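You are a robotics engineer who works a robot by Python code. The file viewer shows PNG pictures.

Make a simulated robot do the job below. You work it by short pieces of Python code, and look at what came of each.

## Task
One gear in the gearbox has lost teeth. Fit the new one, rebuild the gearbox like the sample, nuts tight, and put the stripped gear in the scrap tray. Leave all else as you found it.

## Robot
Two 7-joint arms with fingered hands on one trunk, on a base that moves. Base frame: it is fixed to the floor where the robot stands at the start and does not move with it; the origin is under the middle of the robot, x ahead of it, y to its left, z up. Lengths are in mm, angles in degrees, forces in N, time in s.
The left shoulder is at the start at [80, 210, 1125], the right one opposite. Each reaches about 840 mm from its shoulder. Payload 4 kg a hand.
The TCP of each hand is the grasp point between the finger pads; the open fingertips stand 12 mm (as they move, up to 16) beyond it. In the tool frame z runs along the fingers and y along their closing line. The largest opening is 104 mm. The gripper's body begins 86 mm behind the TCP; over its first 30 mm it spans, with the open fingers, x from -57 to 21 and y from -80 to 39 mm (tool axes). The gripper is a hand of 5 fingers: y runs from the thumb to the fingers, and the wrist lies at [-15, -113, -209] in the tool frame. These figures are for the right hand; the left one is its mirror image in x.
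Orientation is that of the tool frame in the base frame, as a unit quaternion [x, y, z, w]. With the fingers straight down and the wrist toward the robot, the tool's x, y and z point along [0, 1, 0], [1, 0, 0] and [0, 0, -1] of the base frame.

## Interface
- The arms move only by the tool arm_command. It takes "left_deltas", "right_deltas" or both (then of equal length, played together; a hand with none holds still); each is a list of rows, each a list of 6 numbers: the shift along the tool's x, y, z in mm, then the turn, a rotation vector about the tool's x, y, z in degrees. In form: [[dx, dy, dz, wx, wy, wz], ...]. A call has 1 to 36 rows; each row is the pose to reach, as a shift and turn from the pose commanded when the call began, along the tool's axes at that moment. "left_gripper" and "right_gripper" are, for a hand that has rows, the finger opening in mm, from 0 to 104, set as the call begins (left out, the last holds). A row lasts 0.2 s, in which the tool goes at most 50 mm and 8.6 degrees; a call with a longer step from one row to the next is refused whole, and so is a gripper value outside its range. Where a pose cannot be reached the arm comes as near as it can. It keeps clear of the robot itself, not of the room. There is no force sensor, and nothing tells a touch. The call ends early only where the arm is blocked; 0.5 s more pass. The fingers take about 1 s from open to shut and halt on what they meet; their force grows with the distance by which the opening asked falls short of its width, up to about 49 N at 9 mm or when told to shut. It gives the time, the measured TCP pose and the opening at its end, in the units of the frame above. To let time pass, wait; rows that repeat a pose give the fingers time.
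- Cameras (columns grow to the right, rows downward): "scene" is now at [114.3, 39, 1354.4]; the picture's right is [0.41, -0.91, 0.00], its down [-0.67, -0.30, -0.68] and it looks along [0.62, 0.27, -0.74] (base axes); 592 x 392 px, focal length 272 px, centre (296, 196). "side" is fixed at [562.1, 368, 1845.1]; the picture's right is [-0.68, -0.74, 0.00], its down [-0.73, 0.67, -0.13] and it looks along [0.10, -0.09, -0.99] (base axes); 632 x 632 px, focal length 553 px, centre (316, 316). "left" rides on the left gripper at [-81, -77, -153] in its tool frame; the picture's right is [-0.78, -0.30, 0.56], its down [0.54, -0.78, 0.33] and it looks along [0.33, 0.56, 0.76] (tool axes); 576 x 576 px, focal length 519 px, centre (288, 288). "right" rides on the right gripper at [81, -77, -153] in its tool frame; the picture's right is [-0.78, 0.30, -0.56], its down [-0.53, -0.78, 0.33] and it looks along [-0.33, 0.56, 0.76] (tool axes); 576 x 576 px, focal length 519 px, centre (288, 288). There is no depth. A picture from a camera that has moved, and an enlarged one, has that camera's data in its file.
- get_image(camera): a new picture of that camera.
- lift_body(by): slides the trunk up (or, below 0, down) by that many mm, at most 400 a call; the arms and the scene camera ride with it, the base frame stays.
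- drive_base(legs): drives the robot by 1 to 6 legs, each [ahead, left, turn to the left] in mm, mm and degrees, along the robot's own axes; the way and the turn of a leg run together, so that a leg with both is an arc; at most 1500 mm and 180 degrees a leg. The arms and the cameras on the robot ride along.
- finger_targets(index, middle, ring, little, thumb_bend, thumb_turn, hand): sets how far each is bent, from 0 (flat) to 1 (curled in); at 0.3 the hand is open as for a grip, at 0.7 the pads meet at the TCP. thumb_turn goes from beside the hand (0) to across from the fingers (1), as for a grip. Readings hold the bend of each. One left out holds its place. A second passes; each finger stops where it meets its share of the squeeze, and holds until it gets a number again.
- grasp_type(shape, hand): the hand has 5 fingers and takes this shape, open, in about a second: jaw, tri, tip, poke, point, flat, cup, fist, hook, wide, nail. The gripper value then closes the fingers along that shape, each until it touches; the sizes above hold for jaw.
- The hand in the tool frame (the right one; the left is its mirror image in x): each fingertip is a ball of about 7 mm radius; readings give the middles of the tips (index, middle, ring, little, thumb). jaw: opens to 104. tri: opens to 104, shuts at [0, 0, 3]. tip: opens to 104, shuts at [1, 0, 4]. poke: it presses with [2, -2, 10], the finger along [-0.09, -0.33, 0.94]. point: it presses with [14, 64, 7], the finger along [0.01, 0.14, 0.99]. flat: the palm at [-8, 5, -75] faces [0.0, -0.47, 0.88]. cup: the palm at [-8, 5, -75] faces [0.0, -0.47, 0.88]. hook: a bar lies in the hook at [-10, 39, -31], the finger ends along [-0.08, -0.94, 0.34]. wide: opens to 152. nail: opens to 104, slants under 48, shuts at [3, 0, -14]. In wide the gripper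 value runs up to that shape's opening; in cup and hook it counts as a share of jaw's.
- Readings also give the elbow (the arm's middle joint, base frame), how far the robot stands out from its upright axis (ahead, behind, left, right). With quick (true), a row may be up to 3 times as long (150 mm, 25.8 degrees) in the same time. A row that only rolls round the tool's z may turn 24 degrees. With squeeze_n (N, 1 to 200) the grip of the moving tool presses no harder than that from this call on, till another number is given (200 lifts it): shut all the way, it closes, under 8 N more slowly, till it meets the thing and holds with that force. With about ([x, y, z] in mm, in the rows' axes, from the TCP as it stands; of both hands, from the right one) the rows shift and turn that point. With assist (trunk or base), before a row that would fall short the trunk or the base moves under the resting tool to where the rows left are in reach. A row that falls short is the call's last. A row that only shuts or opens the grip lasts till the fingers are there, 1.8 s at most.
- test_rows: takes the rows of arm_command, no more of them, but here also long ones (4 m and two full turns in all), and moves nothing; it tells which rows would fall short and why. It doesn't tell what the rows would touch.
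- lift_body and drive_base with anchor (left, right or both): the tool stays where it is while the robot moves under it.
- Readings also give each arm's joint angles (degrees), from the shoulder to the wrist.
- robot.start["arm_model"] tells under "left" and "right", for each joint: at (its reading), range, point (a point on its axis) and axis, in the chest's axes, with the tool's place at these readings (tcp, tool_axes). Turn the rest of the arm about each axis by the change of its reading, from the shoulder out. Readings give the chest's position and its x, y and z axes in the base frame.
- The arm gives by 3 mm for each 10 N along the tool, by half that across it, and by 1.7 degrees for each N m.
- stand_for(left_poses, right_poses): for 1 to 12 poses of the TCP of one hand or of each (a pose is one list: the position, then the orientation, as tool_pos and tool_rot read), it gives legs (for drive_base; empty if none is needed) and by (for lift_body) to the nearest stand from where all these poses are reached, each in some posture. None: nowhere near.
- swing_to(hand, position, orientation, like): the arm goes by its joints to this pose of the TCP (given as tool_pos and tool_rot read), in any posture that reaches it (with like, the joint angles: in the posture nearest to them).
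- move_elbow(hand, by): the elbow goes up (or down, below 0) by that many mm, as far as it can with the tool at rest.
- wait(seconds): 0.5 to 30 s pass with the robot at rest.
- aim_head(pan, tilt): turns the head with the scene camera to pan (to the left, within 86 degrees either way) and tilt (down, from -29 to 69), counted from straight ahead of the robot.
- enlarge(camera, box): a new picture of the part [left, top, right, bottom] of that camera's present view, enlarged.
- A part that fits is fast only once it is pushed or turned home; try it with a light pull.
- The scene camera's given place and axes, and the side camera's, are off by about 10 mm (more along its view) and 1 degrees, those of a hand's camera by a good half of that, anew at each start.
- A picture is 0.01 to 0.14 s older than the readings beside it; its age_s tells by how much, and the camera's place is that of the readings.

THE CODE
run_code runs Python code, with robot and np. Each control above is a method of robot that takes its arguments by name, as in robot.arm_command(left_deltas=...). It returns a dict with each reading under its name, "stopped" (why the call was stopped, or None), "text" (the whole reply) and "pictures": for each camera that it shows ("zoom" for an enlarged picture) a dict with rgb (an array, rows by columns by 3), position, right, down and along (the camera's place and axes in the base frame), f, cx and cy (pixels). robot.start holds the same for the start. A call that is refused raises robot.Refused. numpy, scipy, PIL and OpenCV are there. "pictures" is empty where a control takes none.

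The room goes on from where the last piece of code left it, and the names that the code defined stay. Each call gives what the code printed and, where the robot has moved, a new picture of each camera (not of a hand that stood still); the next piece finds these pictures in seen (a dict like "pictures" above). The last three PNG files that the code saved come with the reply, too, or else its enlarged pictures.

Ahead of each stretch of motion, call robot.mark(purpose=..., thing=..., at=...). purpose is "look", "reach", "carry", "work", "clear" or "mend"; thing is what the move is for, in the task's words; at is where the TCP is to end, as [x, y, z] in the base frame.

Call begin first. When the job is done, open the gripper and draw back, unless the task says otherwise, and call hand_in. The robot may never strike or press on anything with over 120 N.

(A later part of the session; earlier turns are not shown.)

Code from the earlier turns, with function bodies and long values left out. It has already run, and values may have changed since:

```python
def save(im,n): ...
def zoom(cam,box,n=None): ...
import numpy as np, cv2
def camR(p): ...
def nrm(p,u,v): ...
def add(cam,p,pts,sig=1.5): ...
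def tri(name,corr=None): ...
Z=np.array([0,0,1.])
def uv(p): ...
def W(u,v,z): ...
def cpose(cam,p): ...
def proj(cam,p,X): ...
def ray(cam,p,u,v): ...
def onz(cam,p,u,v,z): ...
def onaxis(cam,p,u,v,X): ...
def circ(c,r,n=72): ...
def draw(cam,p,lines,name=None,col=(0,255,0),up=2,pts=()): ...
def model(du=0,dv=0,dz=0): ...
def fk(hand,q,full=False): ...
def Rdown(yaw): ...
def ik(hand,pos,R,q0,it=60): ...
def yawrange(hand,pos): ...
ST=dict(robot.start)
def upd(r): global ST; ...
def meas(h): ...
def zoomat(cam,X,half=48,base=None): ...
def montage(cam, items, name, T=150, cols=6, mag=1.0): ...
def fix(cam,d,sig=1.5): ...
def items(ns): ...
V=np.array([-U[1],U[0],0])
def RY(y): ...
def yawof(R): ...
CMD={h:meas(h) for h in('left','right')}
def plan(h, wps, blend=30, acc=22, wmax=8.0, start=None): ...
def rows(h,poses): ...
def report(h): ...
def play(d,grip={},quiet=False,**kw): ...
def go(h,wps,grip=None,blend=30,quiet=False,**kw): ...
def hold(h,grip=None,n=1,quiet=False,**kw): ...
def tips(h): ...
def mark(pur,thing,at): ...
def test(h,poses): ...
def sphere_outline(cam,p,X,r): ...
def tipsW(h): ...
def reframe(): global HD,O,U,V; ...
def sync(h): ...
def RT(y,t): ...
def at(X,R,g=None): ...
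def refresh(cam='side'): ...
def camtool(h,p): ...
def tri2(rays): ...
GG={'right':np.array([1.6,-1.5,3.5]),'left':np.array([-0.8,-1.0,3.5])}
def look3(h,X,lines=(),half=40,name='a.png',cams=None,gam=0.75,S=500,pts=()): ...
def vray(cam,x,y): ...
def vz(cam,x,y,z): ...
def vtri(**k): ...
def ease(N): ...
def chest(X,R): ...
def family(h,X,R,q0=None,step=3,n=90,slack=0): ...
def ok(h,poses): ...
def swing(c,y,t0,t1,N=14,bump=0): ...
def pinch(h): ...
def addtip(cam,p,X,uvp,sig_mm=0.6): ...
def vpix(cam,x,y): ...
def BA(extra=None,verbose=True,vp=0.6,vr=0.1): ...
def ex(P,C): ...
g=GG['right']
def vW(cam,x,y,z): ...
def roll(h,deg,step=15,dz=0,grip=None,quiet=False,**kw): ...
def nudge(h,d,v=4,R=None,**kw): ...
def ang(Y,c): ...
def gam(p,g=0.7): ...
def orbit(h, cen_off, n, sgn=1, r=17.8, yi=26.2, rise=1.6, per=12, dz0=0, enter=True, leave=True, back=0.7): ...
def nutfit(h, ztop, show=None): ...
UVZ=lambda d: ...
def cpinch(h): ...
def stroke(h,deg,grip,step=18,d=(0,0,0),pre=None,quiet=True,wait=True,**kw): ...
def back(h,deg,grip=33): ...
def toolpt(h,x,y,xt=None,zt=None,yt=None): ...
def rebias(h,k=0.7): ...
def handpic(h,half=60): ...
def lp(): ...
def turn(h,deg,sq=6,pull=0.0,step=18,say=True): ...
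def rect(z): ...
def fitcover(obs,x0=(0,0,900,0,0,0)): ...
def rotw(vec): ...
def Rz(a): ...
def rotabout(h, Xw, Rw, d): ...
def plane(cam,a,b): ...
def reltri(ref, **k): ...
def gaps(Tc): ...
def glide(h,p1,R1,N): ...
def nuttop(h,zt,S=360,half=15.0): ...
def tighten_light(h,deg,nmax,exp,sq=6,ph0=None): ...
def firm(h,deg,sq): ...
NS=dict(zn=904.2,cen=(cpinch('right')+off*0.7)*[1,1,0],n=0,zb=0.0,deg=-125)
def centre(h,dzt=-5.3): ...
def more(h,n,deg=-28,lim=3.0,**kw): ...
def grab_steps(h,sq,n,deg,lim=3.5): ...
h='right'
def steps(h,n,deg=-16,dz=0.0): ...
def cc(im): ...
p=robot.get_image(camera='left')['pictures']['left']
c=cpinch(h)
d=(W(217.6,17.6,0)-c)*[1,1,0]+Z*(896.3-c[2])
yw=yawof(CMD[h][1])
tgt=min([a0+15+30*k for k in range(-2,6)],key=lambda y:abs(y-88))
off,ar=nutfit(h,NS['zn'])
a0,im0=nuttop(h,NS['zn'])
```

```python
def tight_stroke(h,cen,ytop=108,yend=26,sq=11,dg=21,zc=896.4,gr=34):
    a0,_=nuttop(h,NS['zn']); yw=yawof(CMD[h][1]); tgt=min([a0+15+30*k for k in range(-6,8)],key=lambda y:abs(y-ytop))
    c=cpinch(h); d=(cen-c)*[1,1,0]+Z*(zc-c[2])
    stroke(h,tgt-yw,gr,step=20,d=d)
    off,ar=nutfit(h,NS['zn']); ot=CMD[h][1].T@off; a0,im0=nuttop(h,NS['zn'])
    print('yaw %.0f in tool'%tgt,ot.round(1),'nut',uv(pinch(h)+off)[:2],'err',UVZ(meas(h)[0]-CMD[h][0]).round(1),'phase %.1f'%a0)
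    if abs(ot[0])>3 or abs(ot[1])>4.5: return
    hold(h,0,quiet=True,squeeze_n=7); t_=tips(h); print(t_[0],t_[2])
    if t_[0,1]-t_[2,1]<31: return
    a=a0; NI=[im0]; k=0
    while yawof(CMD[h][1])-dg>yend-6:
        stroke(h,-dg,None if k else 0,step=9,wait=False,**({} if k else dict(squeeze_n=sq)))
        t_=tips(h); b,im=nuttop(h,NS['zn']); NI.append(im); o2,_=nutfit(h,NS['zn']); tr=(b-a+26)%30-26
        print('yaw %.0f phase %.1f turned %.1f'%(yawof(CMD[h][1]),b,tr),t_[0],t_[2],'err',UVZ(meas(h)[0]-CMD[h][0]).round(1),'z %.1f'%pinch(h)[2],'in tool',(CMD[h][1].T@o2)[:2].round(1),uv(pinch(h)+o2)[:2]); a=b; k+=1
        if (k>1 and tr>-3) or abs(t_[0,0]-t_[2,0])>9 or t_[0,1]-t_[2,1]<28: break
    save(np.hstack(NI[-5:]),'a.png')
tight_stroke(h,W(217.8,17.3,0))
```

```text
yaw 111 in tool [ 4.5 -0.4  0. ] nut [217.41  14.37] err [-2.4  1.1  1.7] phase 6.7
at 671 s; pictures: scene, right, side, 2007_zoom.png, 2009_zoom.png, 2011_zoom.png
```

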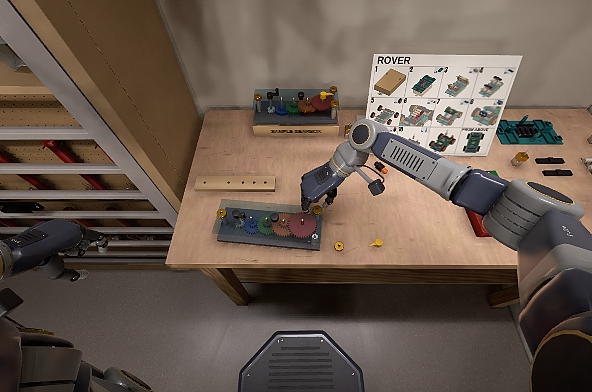

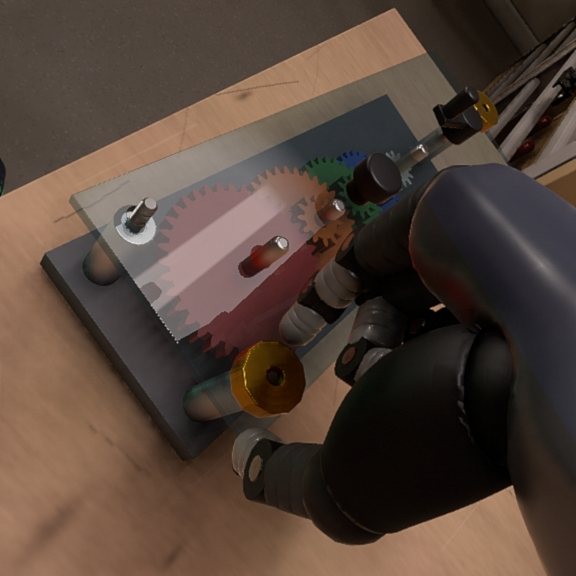

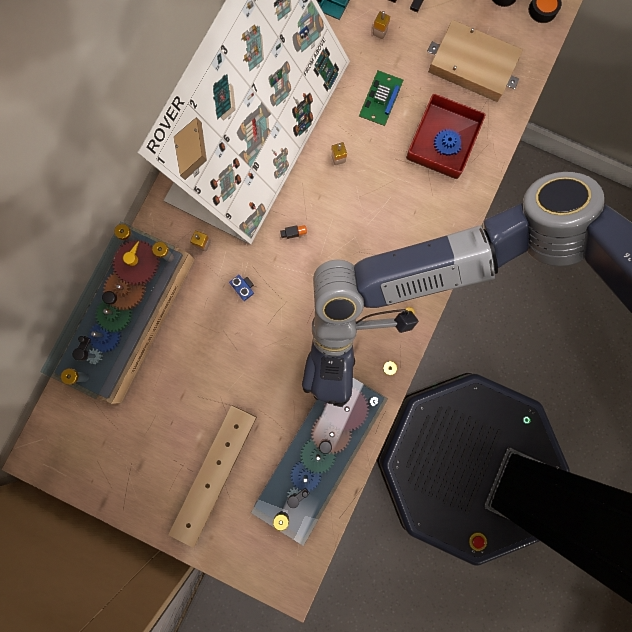

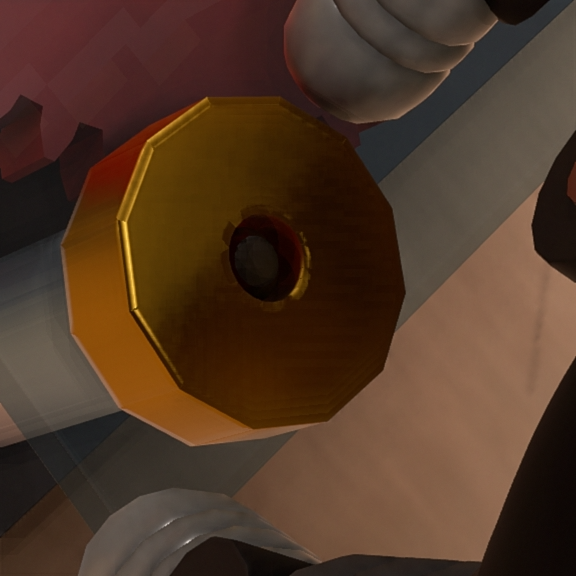

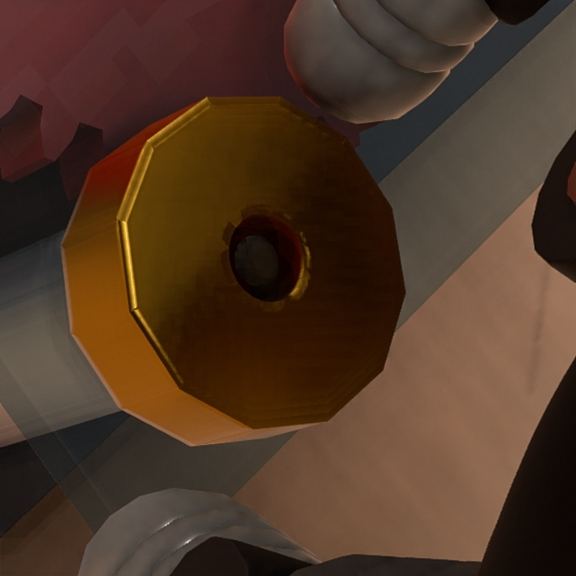

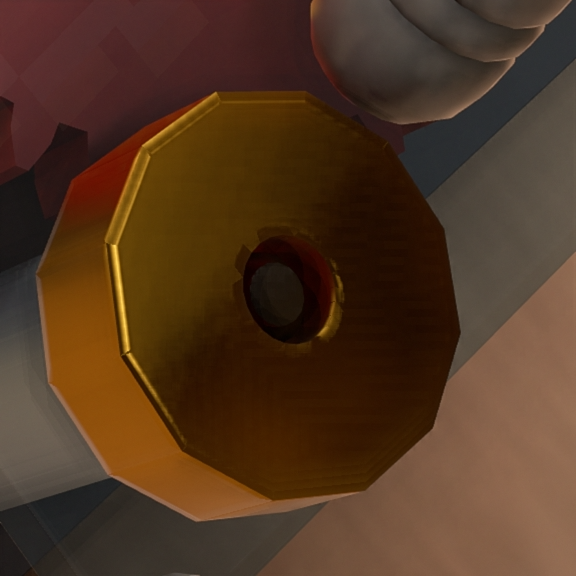

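```python
def tight_go(h,yend=26,sq=11,dg=21,d=None):
    a0,im0=nuttop(h,NS['zn'])
    hold(h,0,quiet=True,squeeze_n=7); t_=tips(h); o2,_=nutfit(h,NS['zn']); print(t_[0],t_[2],'in tool',(CMD[h][1].T@o2)[:2].round(1))
    if t_[0,1]-t_[2,1]<31: return
    a=a0; NI=[im0]; k=0
    while yawof(CMD[h][1])-dg>yend-6:
        stroke(h,-dg,None if k else 0,step=9,wait=False,d=(0,0,0) if (k or d is None) else d,**({} if k else dict(squeeze_n=sq)))
        t_=tips(h); b,im=nuttop(h,NS['zn']); NI.append(im); o2,_=nutfit(h,NS['zn']); tr=(b-a+26)%30-26
        print('yaw %.0f phase %.1f turned %.1f'%(yawof(CMD[h][1]),b,tr),t_[0],t_[2],'err',UVZ(meas(h)[0]-CMD[h][0]).round(1),'z %.1f'%pinch(h)[2],'in tool',(CMD[h][1].T@o2)[:2].round(1),uv(pinch(h)+o2)[:2]); a=b; k+=1
        if (k>1 and tr>-3) or abs(t_[0,0]-t_[2,0])>9 or t_[0,1]-t_[2,1]<28: break
    save(np.hstack(NI[-5:]),'a.png')
off,ar=nutfit(h,NS['zn'])
play({h:[(CMD[h][0]+off*0.8,CMD[h][1])]},quiet=True)
off,ar=nutfit(h,NS['zn']); ot=CMD[h][1].T@off; print(ot,uv(pinch(h)+off),uv(cpinch(h)))
if abs(ot[0])<2.5: tight_go(h,d=Z*0.4)
```

```text
[ 0.96 -0.84  0.  ] [218.66  15.58 897.3 ] [219.42  14.08 896.4 ]
[ 0.6 18.3  3.8] [  0.5 -17.9   3.5] in tool [ 1.4 -0.9]
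yaw 90 phase 7.9 turned 1.2 [ 1.5 17.   4. ] [ -1.2 -15.9   2.2] err [-4.2  1.7  0.6] z 897.4 in tool [ 2.4 -0.2] [215.37  13.42]
yaw 69 phase 5.7 turned -2.2 [ 1.5 17.   4. ] [ -3.7 -17.5   2. ] err [-3.6  0.7  0.8] z 897.6 in tool [ 0.9 -0.6] [215.96  13.72]
at 675 s; pictures: scene, right, side, a.png
```

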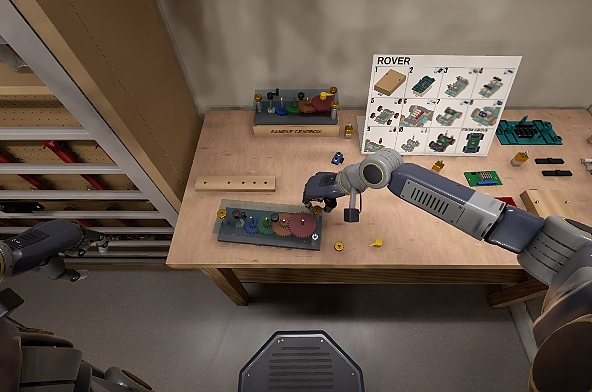

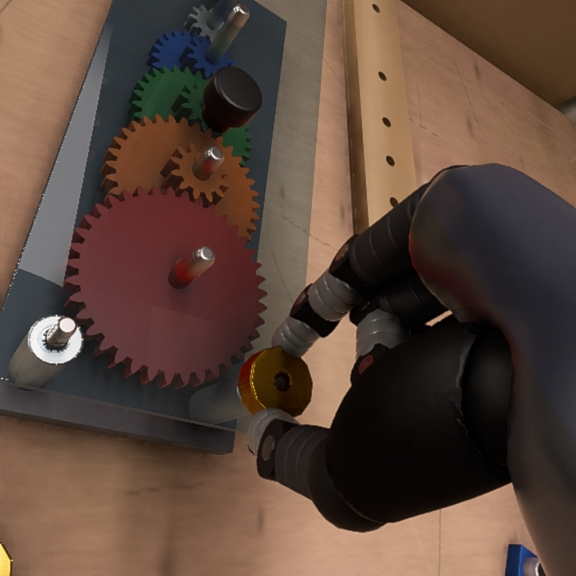

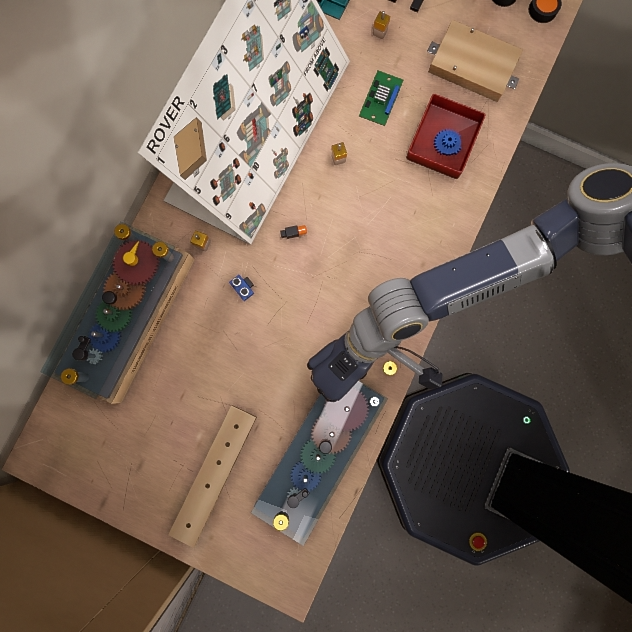

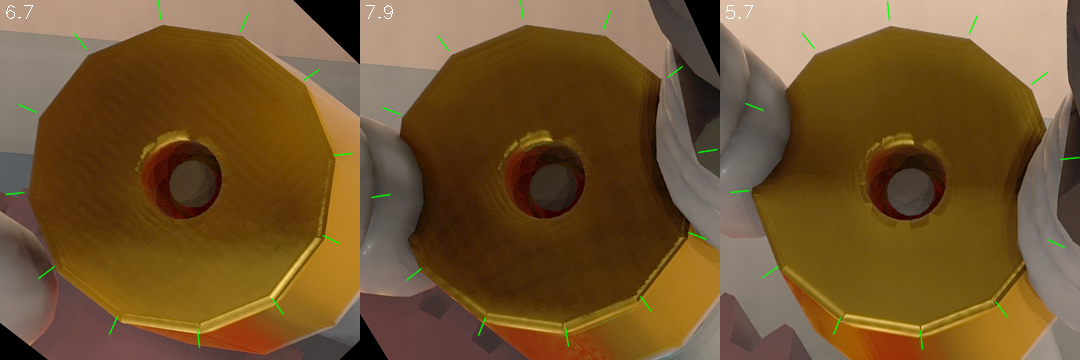

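```python
steps(h,2,deg=-20)
```

```text
yaw 49 phase 2.1 turned -3.6 [ 0.4 17.5  4.1] [  1.4 -16.2   2.4] err [0.5 6.1 0.7] z 897.5 in tool [7.  0.8] [214.72  15.43]
yaw 29 phase 2.0 turned -0.1 [ 0.2 14.   2.8] [  0.7 -14.9   2.2] err [3.3 4.2 0.9] z 897.7 in tool [8.3 0.4] [215.23  14.67]
at 678 s; pictures: scene, right, side, a.png
```

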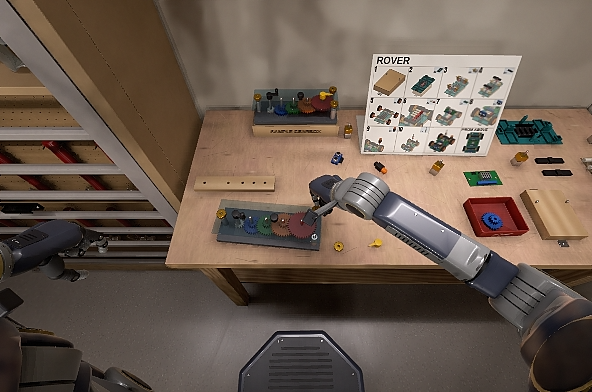

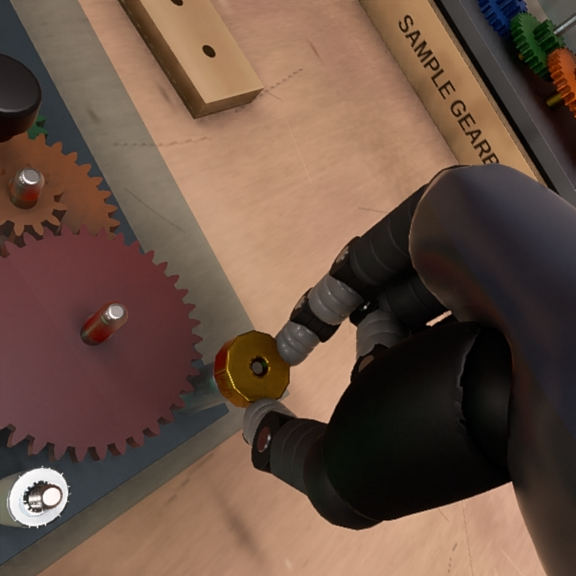

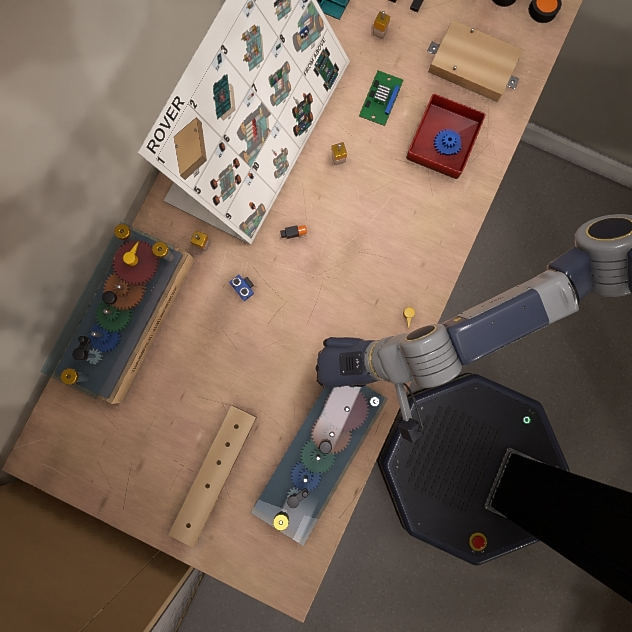

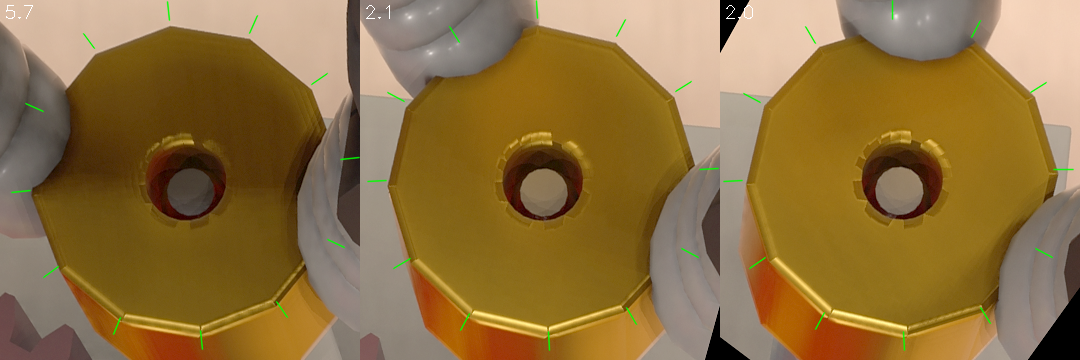

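```python
import linecache,re
print(firm.__code__.co_filename, turn.__code__.co_filename)
pre_=re.sub(r'\d+.*$','',firm.__code__.co_filename)
ks=[k for k in linecache.cache if k.startswith(pre_) and k.startswith('<')]
print(len(ks),ks[:5])
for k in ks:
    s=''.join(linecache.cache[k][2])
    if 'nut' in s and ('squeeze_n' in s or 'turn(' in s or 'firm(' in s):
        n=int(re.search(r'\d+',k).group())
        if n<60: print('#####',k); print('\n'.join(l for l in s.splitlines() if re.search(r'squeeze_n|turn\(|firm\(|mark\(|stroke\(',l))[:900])
```

```text
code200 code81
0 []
at 678 s; pictures: none, as the robot has not moved
```

```python
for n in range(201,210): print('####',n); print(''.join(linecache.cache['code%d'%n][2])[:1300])
look3('right',W(212,-56,895),half=50,cams=['right','scene','side'])
```

```text
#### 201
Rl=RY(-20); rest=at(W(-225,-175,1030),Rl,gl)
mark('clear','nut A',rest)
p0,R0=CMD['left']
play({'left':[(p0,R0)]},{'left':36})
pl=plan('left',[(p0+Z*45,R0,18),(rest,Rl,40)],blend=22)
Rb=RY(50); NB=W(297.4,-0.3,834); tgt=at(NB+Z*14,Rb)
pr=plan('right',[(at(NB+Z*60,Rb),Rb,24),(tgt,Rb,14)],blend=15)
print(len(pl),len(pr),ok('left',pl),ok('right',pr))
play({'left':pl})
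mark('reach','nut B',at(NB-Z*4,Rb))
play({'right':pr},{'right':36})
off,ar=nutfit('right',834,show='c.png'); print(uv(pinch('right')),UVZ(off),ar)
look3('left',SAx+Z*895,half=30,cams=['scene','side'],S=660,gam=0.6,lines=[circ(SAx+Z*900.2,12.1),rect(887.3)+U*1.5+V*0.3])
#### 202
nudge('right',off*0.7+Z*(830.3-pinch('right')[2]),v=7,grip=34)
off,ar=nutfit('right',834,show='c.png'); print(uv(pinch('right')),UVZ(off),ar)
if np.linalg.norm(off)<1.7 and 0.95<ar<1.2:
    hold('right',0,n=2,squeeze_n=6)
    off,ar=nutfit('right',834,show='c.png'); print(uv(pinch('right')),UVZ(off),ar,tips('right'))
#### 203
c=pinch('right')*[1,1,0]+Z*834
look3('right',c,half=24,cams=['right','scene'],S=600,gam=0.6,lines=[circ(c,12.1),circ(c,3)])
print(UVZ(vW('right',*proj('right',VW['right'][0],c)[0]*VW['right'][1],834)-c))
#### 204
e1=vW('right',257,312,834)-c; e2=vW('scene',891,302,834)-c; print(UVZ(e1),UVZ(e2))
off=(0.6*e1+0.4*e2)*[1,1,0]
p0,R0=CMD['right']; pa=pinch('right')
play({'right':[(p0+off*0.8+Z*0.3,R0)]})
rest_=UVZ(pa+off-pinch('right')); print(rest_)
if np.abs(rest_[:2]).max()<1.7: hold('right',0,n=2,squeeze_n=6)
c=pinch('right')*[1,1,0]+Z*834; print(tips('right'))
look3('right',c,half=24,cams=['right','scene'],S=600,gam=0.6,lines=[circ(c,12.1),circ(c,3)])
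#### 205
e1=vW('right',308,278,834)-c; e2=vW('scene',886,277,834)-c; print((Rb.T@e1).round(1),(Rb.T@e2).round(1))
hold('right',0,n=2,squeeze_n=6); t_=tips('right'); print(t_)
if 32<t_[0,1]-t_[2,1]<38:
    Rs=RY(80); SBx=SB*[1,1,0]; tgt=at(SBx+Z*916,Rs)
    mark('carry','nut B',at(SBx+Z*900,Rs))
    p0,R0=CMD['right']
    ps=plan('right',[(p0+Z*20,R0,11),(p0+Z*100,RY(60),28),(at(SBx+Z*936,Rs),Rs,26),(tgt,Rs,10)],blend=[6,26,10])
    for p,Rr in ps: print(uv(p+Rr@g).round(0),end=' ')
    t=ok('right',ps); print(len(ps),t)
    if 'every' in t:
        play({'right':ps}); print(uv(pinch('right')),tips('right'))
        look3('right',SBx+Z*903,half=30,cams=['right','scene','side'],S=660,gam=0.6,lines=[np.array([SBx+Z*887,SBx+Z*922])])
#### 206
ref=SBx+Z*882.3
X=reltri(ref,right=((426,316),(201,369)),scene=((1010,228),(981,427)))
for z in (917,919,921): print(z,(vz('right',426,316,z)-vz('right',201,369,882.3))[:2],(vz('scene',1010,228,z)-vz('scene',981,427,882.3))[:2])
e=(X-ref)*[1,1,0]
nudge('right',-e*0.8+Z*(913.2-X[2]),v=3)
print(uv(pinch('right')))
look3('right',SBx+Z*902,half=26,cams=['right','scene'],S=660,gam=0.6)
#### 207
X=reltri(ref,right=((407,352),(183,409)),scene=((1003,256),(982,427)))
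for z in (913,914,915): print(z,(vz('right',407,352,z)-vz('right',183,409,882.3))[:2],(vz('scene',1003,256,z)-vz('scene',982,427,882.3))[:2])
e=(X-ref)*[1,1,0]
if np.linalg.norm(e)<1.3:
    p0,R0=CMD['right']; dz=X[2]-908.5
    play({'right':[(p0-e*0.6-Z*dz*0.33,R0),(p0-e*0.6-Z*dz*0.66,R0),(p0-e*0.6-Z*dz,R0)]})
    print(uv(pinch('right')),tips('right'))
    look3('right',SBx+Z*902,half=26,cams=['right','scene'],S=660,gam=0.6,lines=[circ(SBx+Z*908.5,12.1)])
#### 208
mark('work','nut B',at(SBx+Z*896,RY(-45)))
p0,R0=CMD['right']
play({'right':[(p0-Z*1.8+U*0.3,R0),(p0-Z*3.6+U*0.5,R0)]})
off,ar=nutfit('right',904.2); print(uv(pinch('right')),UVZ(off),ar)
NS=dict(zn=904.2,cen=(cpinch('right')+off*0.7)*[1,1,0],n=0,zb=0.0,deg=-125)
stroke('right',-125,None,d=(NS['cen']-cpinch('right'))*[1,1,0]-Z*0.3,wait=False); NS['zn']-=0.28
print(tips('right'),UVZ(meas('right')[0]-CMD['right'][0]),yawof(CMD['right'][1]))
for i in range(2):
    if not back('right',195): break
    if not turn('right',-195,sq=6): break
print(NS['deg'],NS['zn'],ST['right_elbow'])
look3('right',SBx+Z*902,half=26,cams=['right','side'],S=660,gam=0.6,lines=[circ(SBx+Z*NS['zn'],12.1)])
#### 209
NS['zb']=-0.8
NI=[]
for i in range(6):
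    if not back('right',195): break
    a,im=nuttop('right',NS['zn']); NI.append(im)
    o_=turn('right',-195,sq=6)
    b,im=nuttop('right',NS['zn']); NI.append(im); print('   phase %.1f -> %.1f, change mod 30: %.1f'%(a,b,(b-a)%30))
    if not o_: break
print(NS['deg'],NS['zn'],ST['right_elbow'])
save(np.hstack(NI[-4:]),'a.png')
at 678 s; pictures: a.png
```

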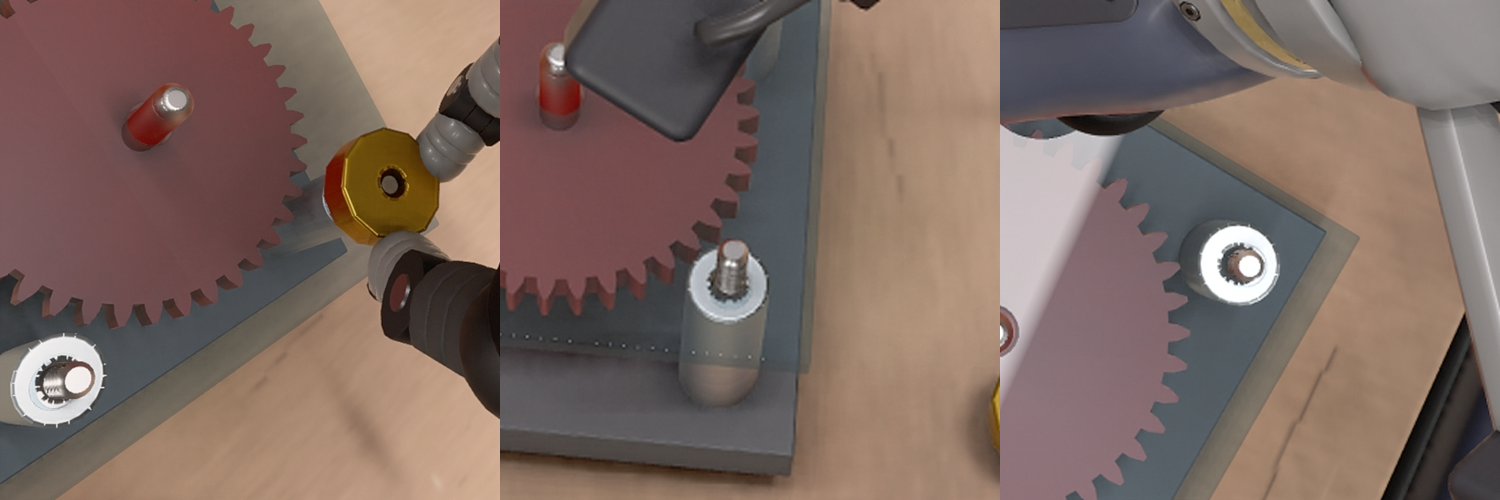

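```python
print(vz('right',78,380,897.7),vz('scene',734,250,897.7),vz('side',1250,265,897.7))
X=vtri(right=(78,380),scene=(734,250),side=(1250,265))
print(vz('right',175,100,901.8),vz('scene',556,52,901.8))
look3('right',W(276.7,-61.2,834),half=30,cams=['scene','side'],S=600,lines=[circ(W(276.7,-61.2,834),12.1)])
```

```text
[208.39 -57.2  897.7 ] [208.8  -56.67 897.7 ] [209.16 -56.82 897.7 ]
tri [208.78 -56.9  897.69] [0.48, 0.22, 0.38]
[175.64 -17.88 901.8 ] [175.21 -17.18 901.8 ]
at 678 s; pictures: a.png
```

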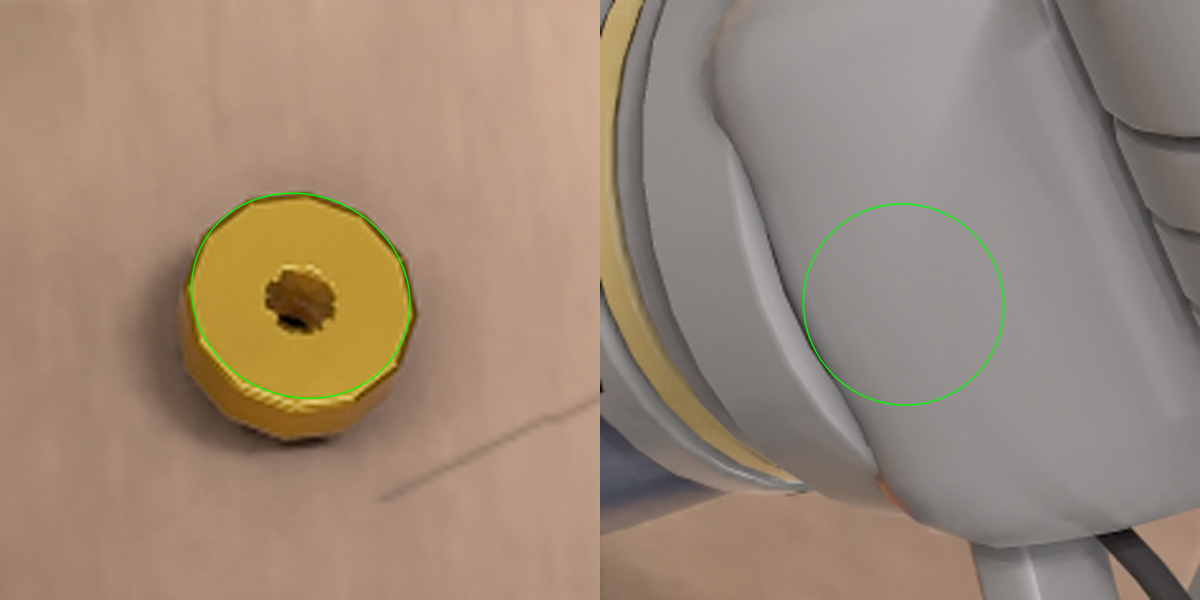

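```python
SC=W(208.8,-56.9,897.7); SR=W(175.5,-17.5,901.8); SB=W(215.3,14.7,897.7)
NC=W(276.6,-61.6,834); Rc=RY(15)
p0,R0=CMD[h]
mark('clear','nut B',p0+Z*30)
play({h:[(p0,R0)]},{h:38},quiet=True)
mark('reach','nut C',at(NC-Z*4,Rc))
pr=plan(h,[(p0+Z*32,R0,16),(at(NC+Z*85,Rc),Rc,26),(at(NC+Z*12,Rc),Rc,18)],blend=[14,22])
for p,Rr in pr: print(uv(p+Rr@g).round(0),end=' ')
t=ok(h,pr); print(t)
if 'every' in t:
    play({h:pr})
    c=pinch(h)*[1,1,0]+Z*834
    look3(h,NC,half=28,cams=['right','scene'],S=600,gam=0.6,lines=[circ(c,12.1),circ(c,3)])
```

```text
[219.  14. 910.] [220.  13. 923.] [228.   2. 927.] [243. -17. 925.] [257. -37. 922.] [270. -54. 918.] [275. -61. 907.] [276. -62. 891.] [276. -62. 875.] [276. -62. 858.] [276. -62. 846.] every row is in reach
right t 682.0 uvz [273.65 -59.98 851.2 ] yaw 15.0 err [-3.11  1.06  1.7 ] [ 0.39 -0.27  0.03] w 38.1
at 682 s; pictures: scene, right, side, a.png
```

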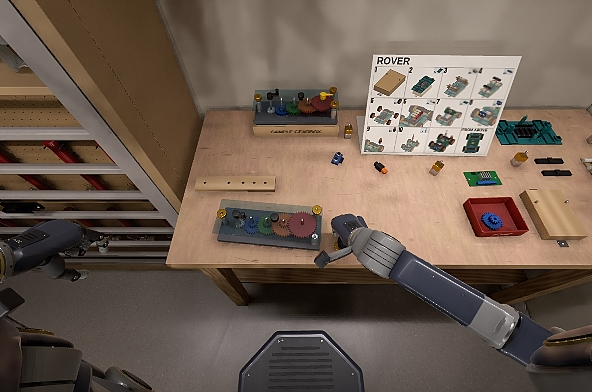

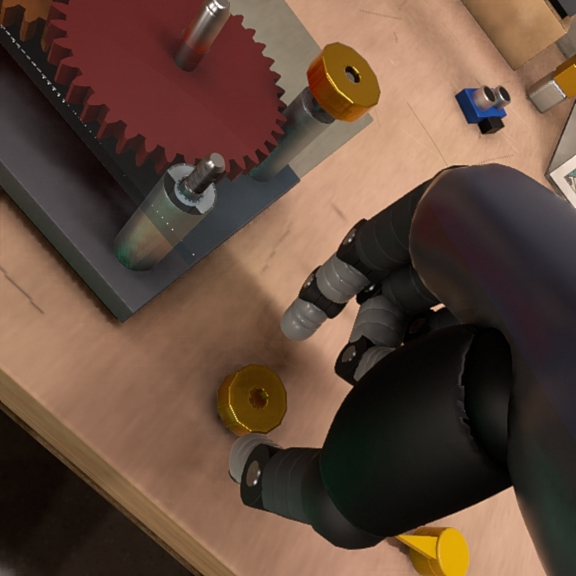

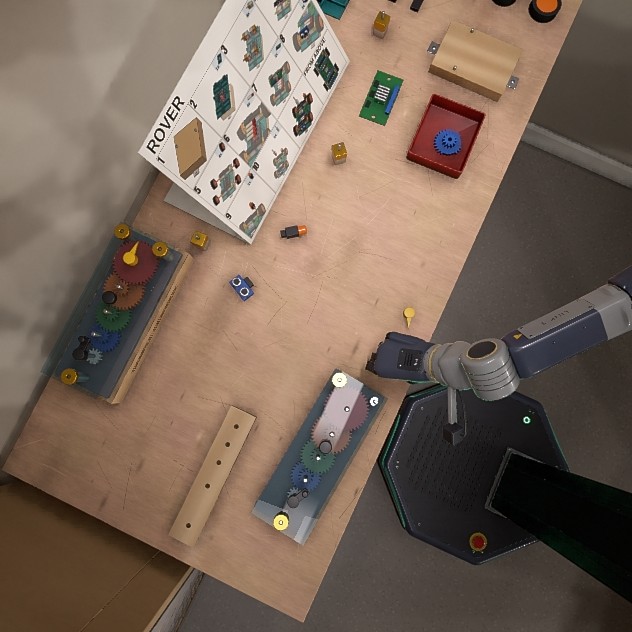

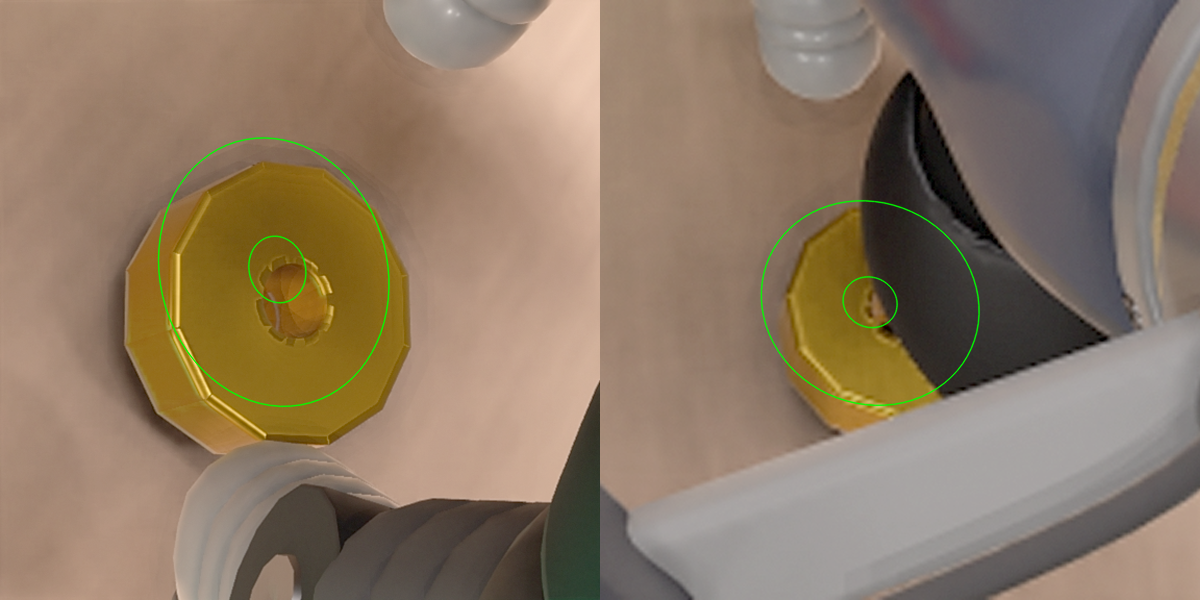

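```python
e1=(vW('right',295,302,834)-c)*[1,1,0]; print(UVZ(e1),uv(c+e1))
nudge(h,e1*0.8+Z*(830.5-pinch(h)[2]),v=7,grip=34)
c=pinch(h)*[1,1,0]+Z*834; print(uv(pinch(h)))
look3(h,c,half=28,cams=['right','scene'],S=600,gam=0.6,lines=[circ(c,12.1),circ(c,3)])
```

```text
[ 3.15 -1.11  0.  ] [276.41 -61.9  834.  ]
right t 683.1 uvz [276.44 -58.6  831.7 ] yaw 15.0 err [-2.84  3.33 -0.61] [ 0.38 -0.43  0.03] w 33.8
[276.07 -59.41 828.19]
at 683 s; pictures: scene, right, side, a.png
```

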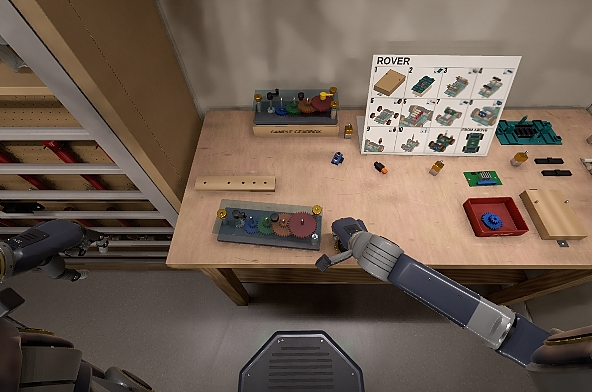

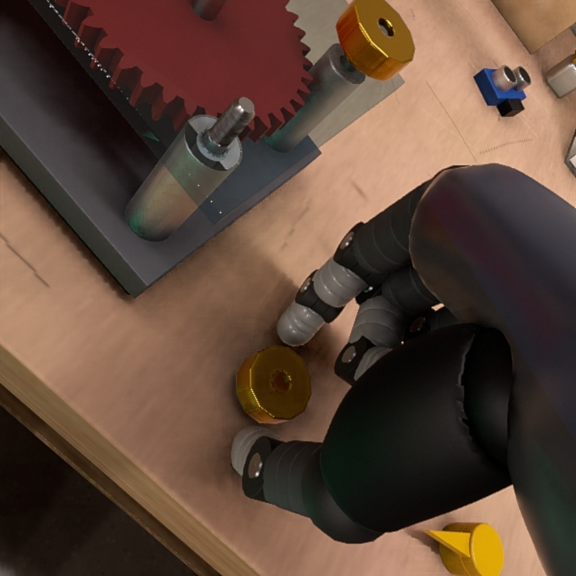

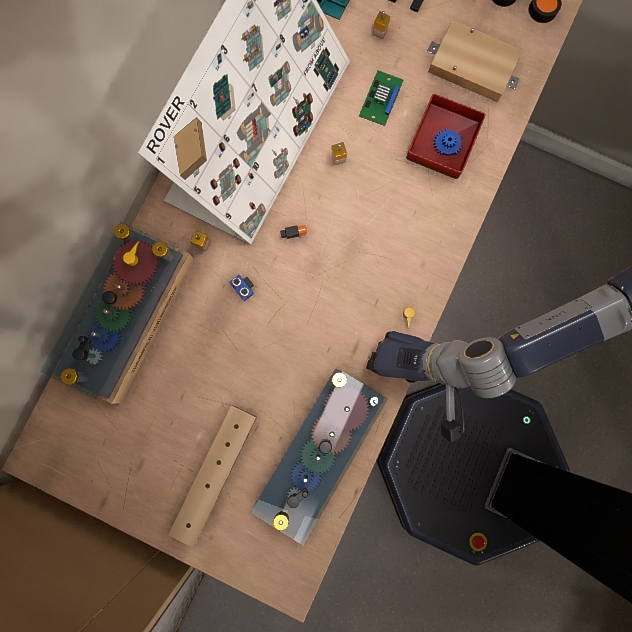

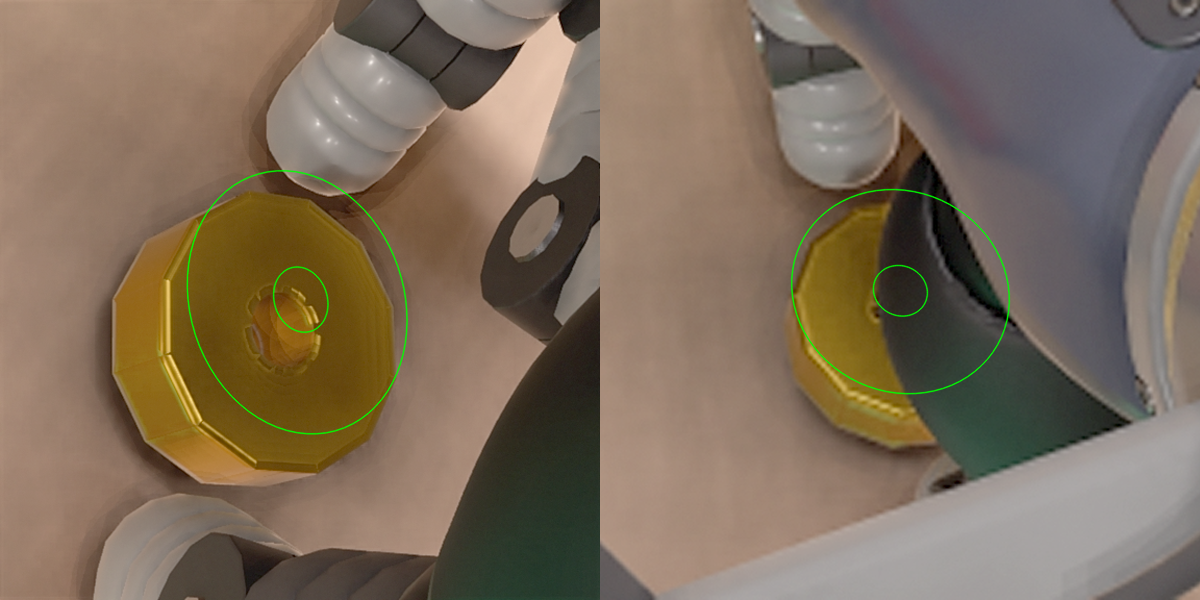

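```python
e1=(vW('right',283,331,834)-c)*[1,1,0]; NCm=c+e1; print(UVZ(e1),uv(NCm))
p0,R0=CMD[h]
play({h:[(p0+e1*0.4+Z*1.0,R0)]})
r_=R0.T@((NCm-pinch(h))*[1,1,0]); print(r_,uv(pinch(h)))
if abs(r_[0])<1.7 and abs(r_[1])<3 and 828.3<pinch(h)[2]<831.5: hold(h,0,n=2,squeeze_n=6)
c=pinch(h)*[1,1,0]+Z*834; print(tips(h))
look3(h,c,half=24,cams=['right','scene'],S=600,gam=0.6,lines=[circ(c,12.1),circ(c,3)])
```

```text
[ 0.26 -3.72  0.  ] [276.33 -63.13 834.  ]
right t 683.6 uvz [276.02 -62.41 832.6 ] yaw 15.0 err [-3.36  1.   -0.71] [ 0.39 -0.27  0.03] w 34.0
[-0.69 -0.09  0.  ] [275.64 -63.22 829.09]
right t 684.9 uvz [276.13 -62.13 832.8 ] yaw 15.0 err [-3.25  1.28 -0.51] [ 0.39 -0.27  0.03] w 18.1
[[  0.3  15.6   4.1]
 [ -9.9  -3.5 -51.1]
 [ -0.3 -19.3   2.6]]
at 685 s; pictures: scene, right, side, a.png
```

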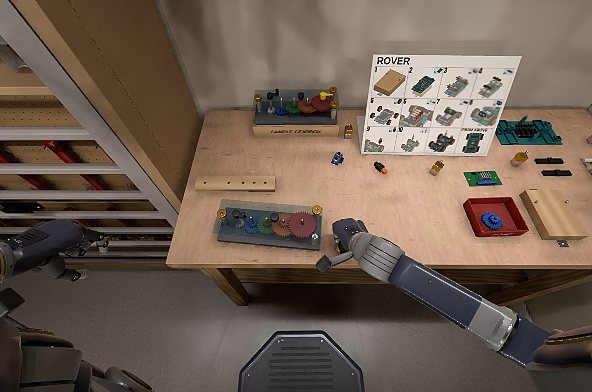

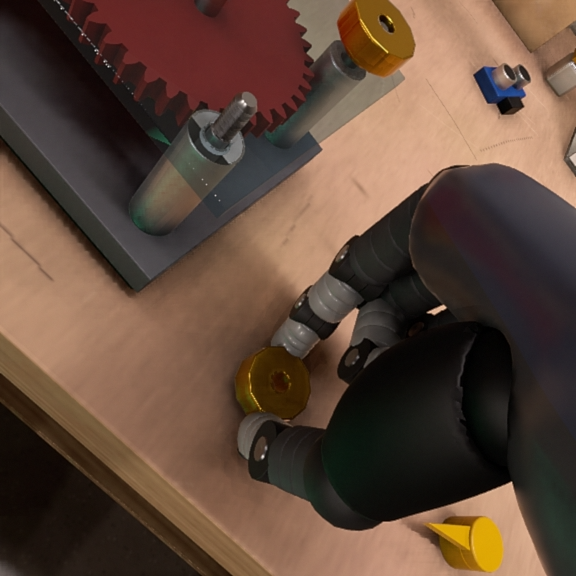

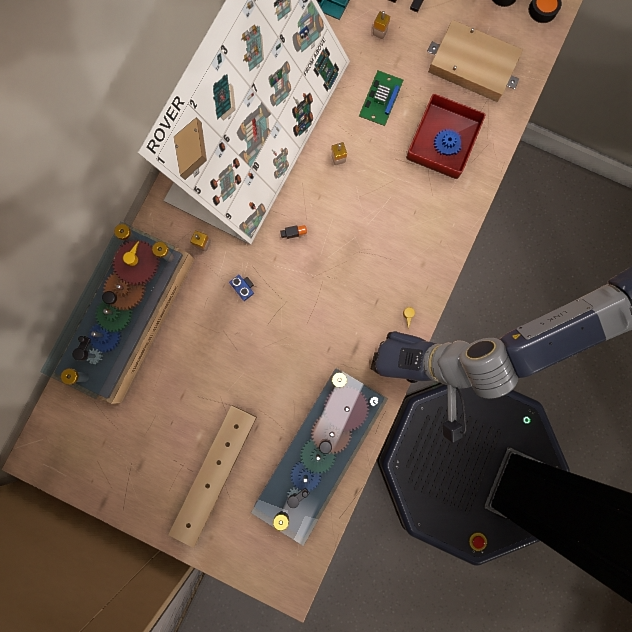

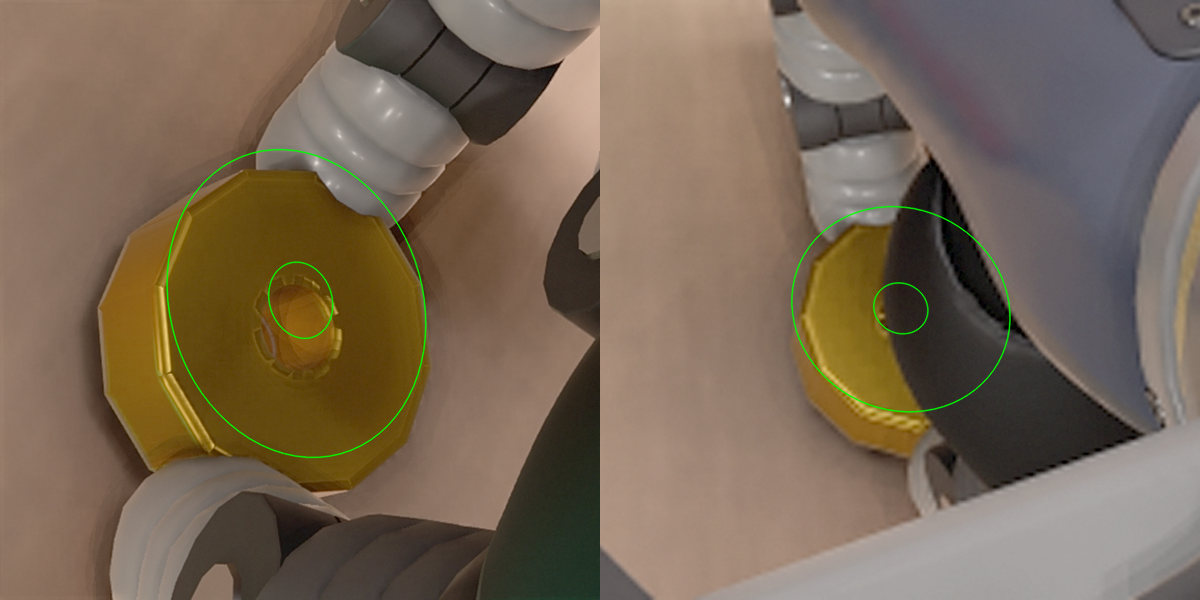

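```python
Rs=RY(80); SCx=SC*[1,1,0]; tgt=at(SCx+Z*915-V*0.7,Rs)
mark('carry','nut C',at(SCx+Z*900,Rs))
p0,R0=CMD[h]
ps=plan(h,[(p0+Z*20,R0,11),(p0+Z*102,RY(30),28),(at(SCx+Z*935,Rs),Rs,24),(tgt,Rs,10)],blend=[6,24,10])
for p,Rr in ps: print(uv(p+Rr@g).round(0),end=' ')
t=ok(h,ps); print(len(ps),t)
if 'every' in t:
    play({h:ps}); print(uv(pinch(h)),tips(h))
    look3(h,SCx+Z*903,half=30,cams=['right','scene'],S=660,gam=0.6,lines=[np.array([SCx+Z*887,SCx+Z*922])])
```

```text
[279. -64. 840.] [279. -64. 851.] [279. -64. 872.] [279. -64. 900.] [277. -64. 923.] [270. -63. 932.] [260. -62. 933.] [249. -61. 933.] [238. -60. 934.] [227. -59. 934.] [216. -58. 935.] [210. -57. 932.] [209. -58. 924.] [209. -58. 915.] 14 every row is in reach
right t 688.2 uvz [206.23 -56.95 918.  ] yaw 79.9 err [-2.13  0.27 -0.5 ] [-0.14 -0.08 -0.08] w 19.0
[206.82 -57.67 914.5 ] [[  0.   16.7   3.7]
 [ -7.8  -1.5 -58.5]
 [  0.5 -18.3   2.8]]
at 688 s; pictures: scene, right, side, a.png
```

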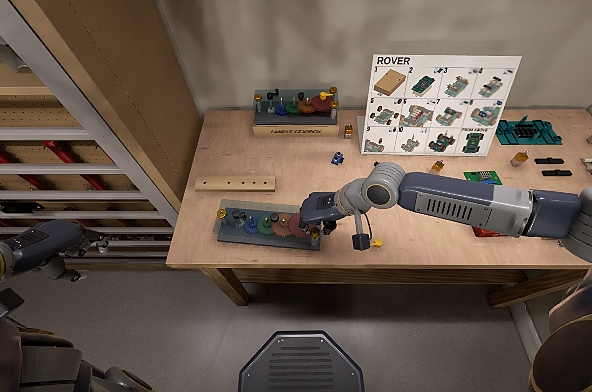

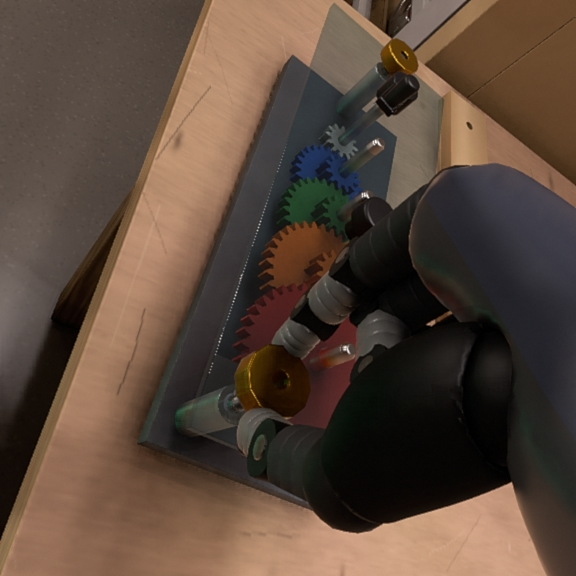

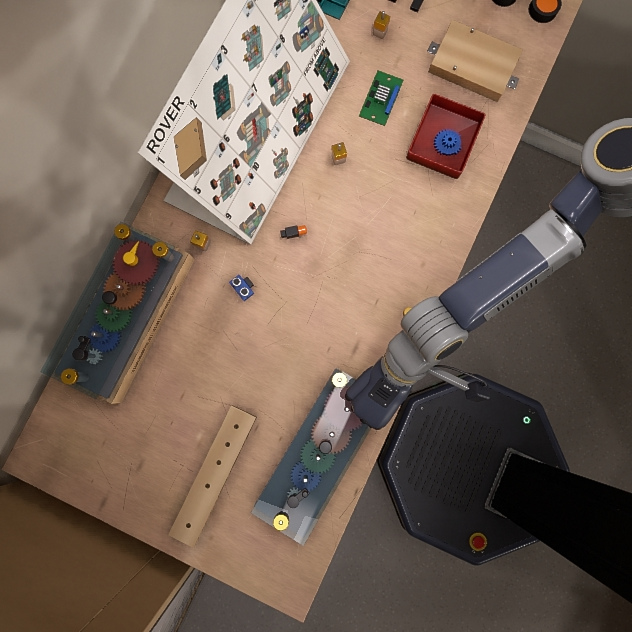

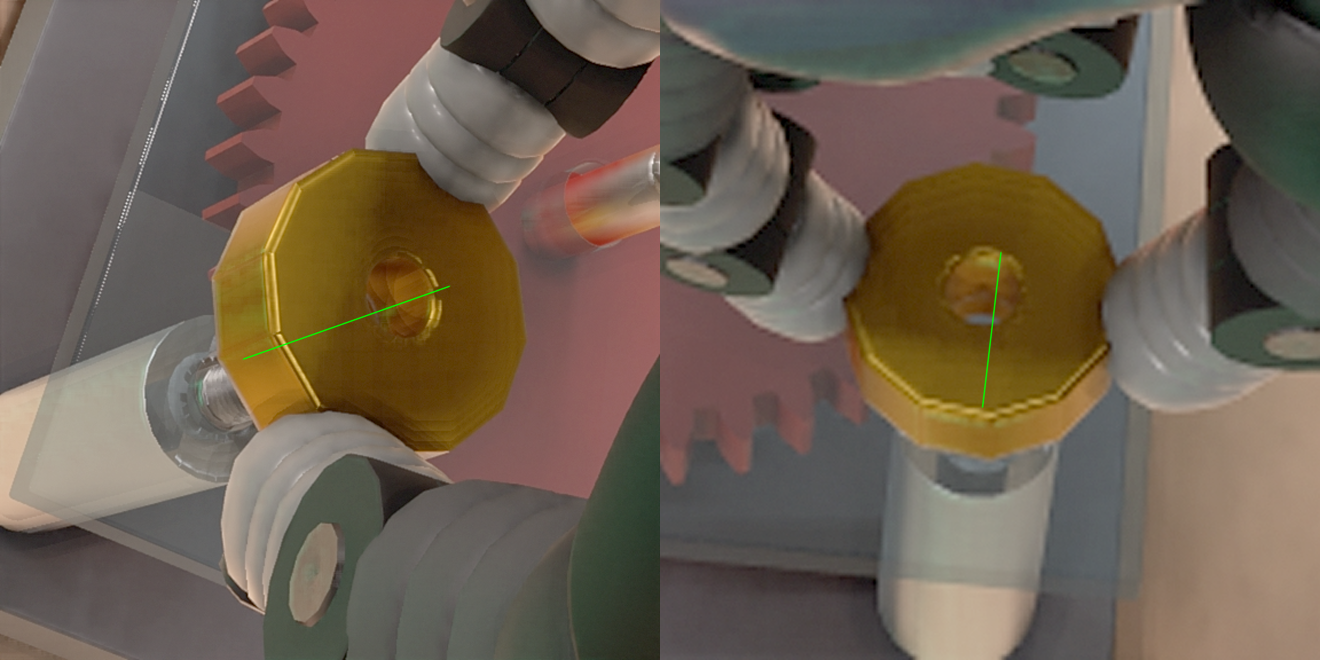

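```python
ref=SCx+Z*882.3
X0=vtri(right=(404,295),scene=(982,290))
X=reltri(ref,right=((404,295),(208,399)),scene=((982,290),(980,425)))
look3(h,SCx+Z*903,half=30,cams=['right','scene'],S=660,gam=0.6,lines=[circ(ref,9.0),circ(X0,12.2),circ(X0,3)])
```

```text
tri [207.55 -56.48 913.54] [0.31, 0.31]
rel [-1.68 -3.25 38.68] [0.28, 0.28]
at 688 s; pictures: a.png
```

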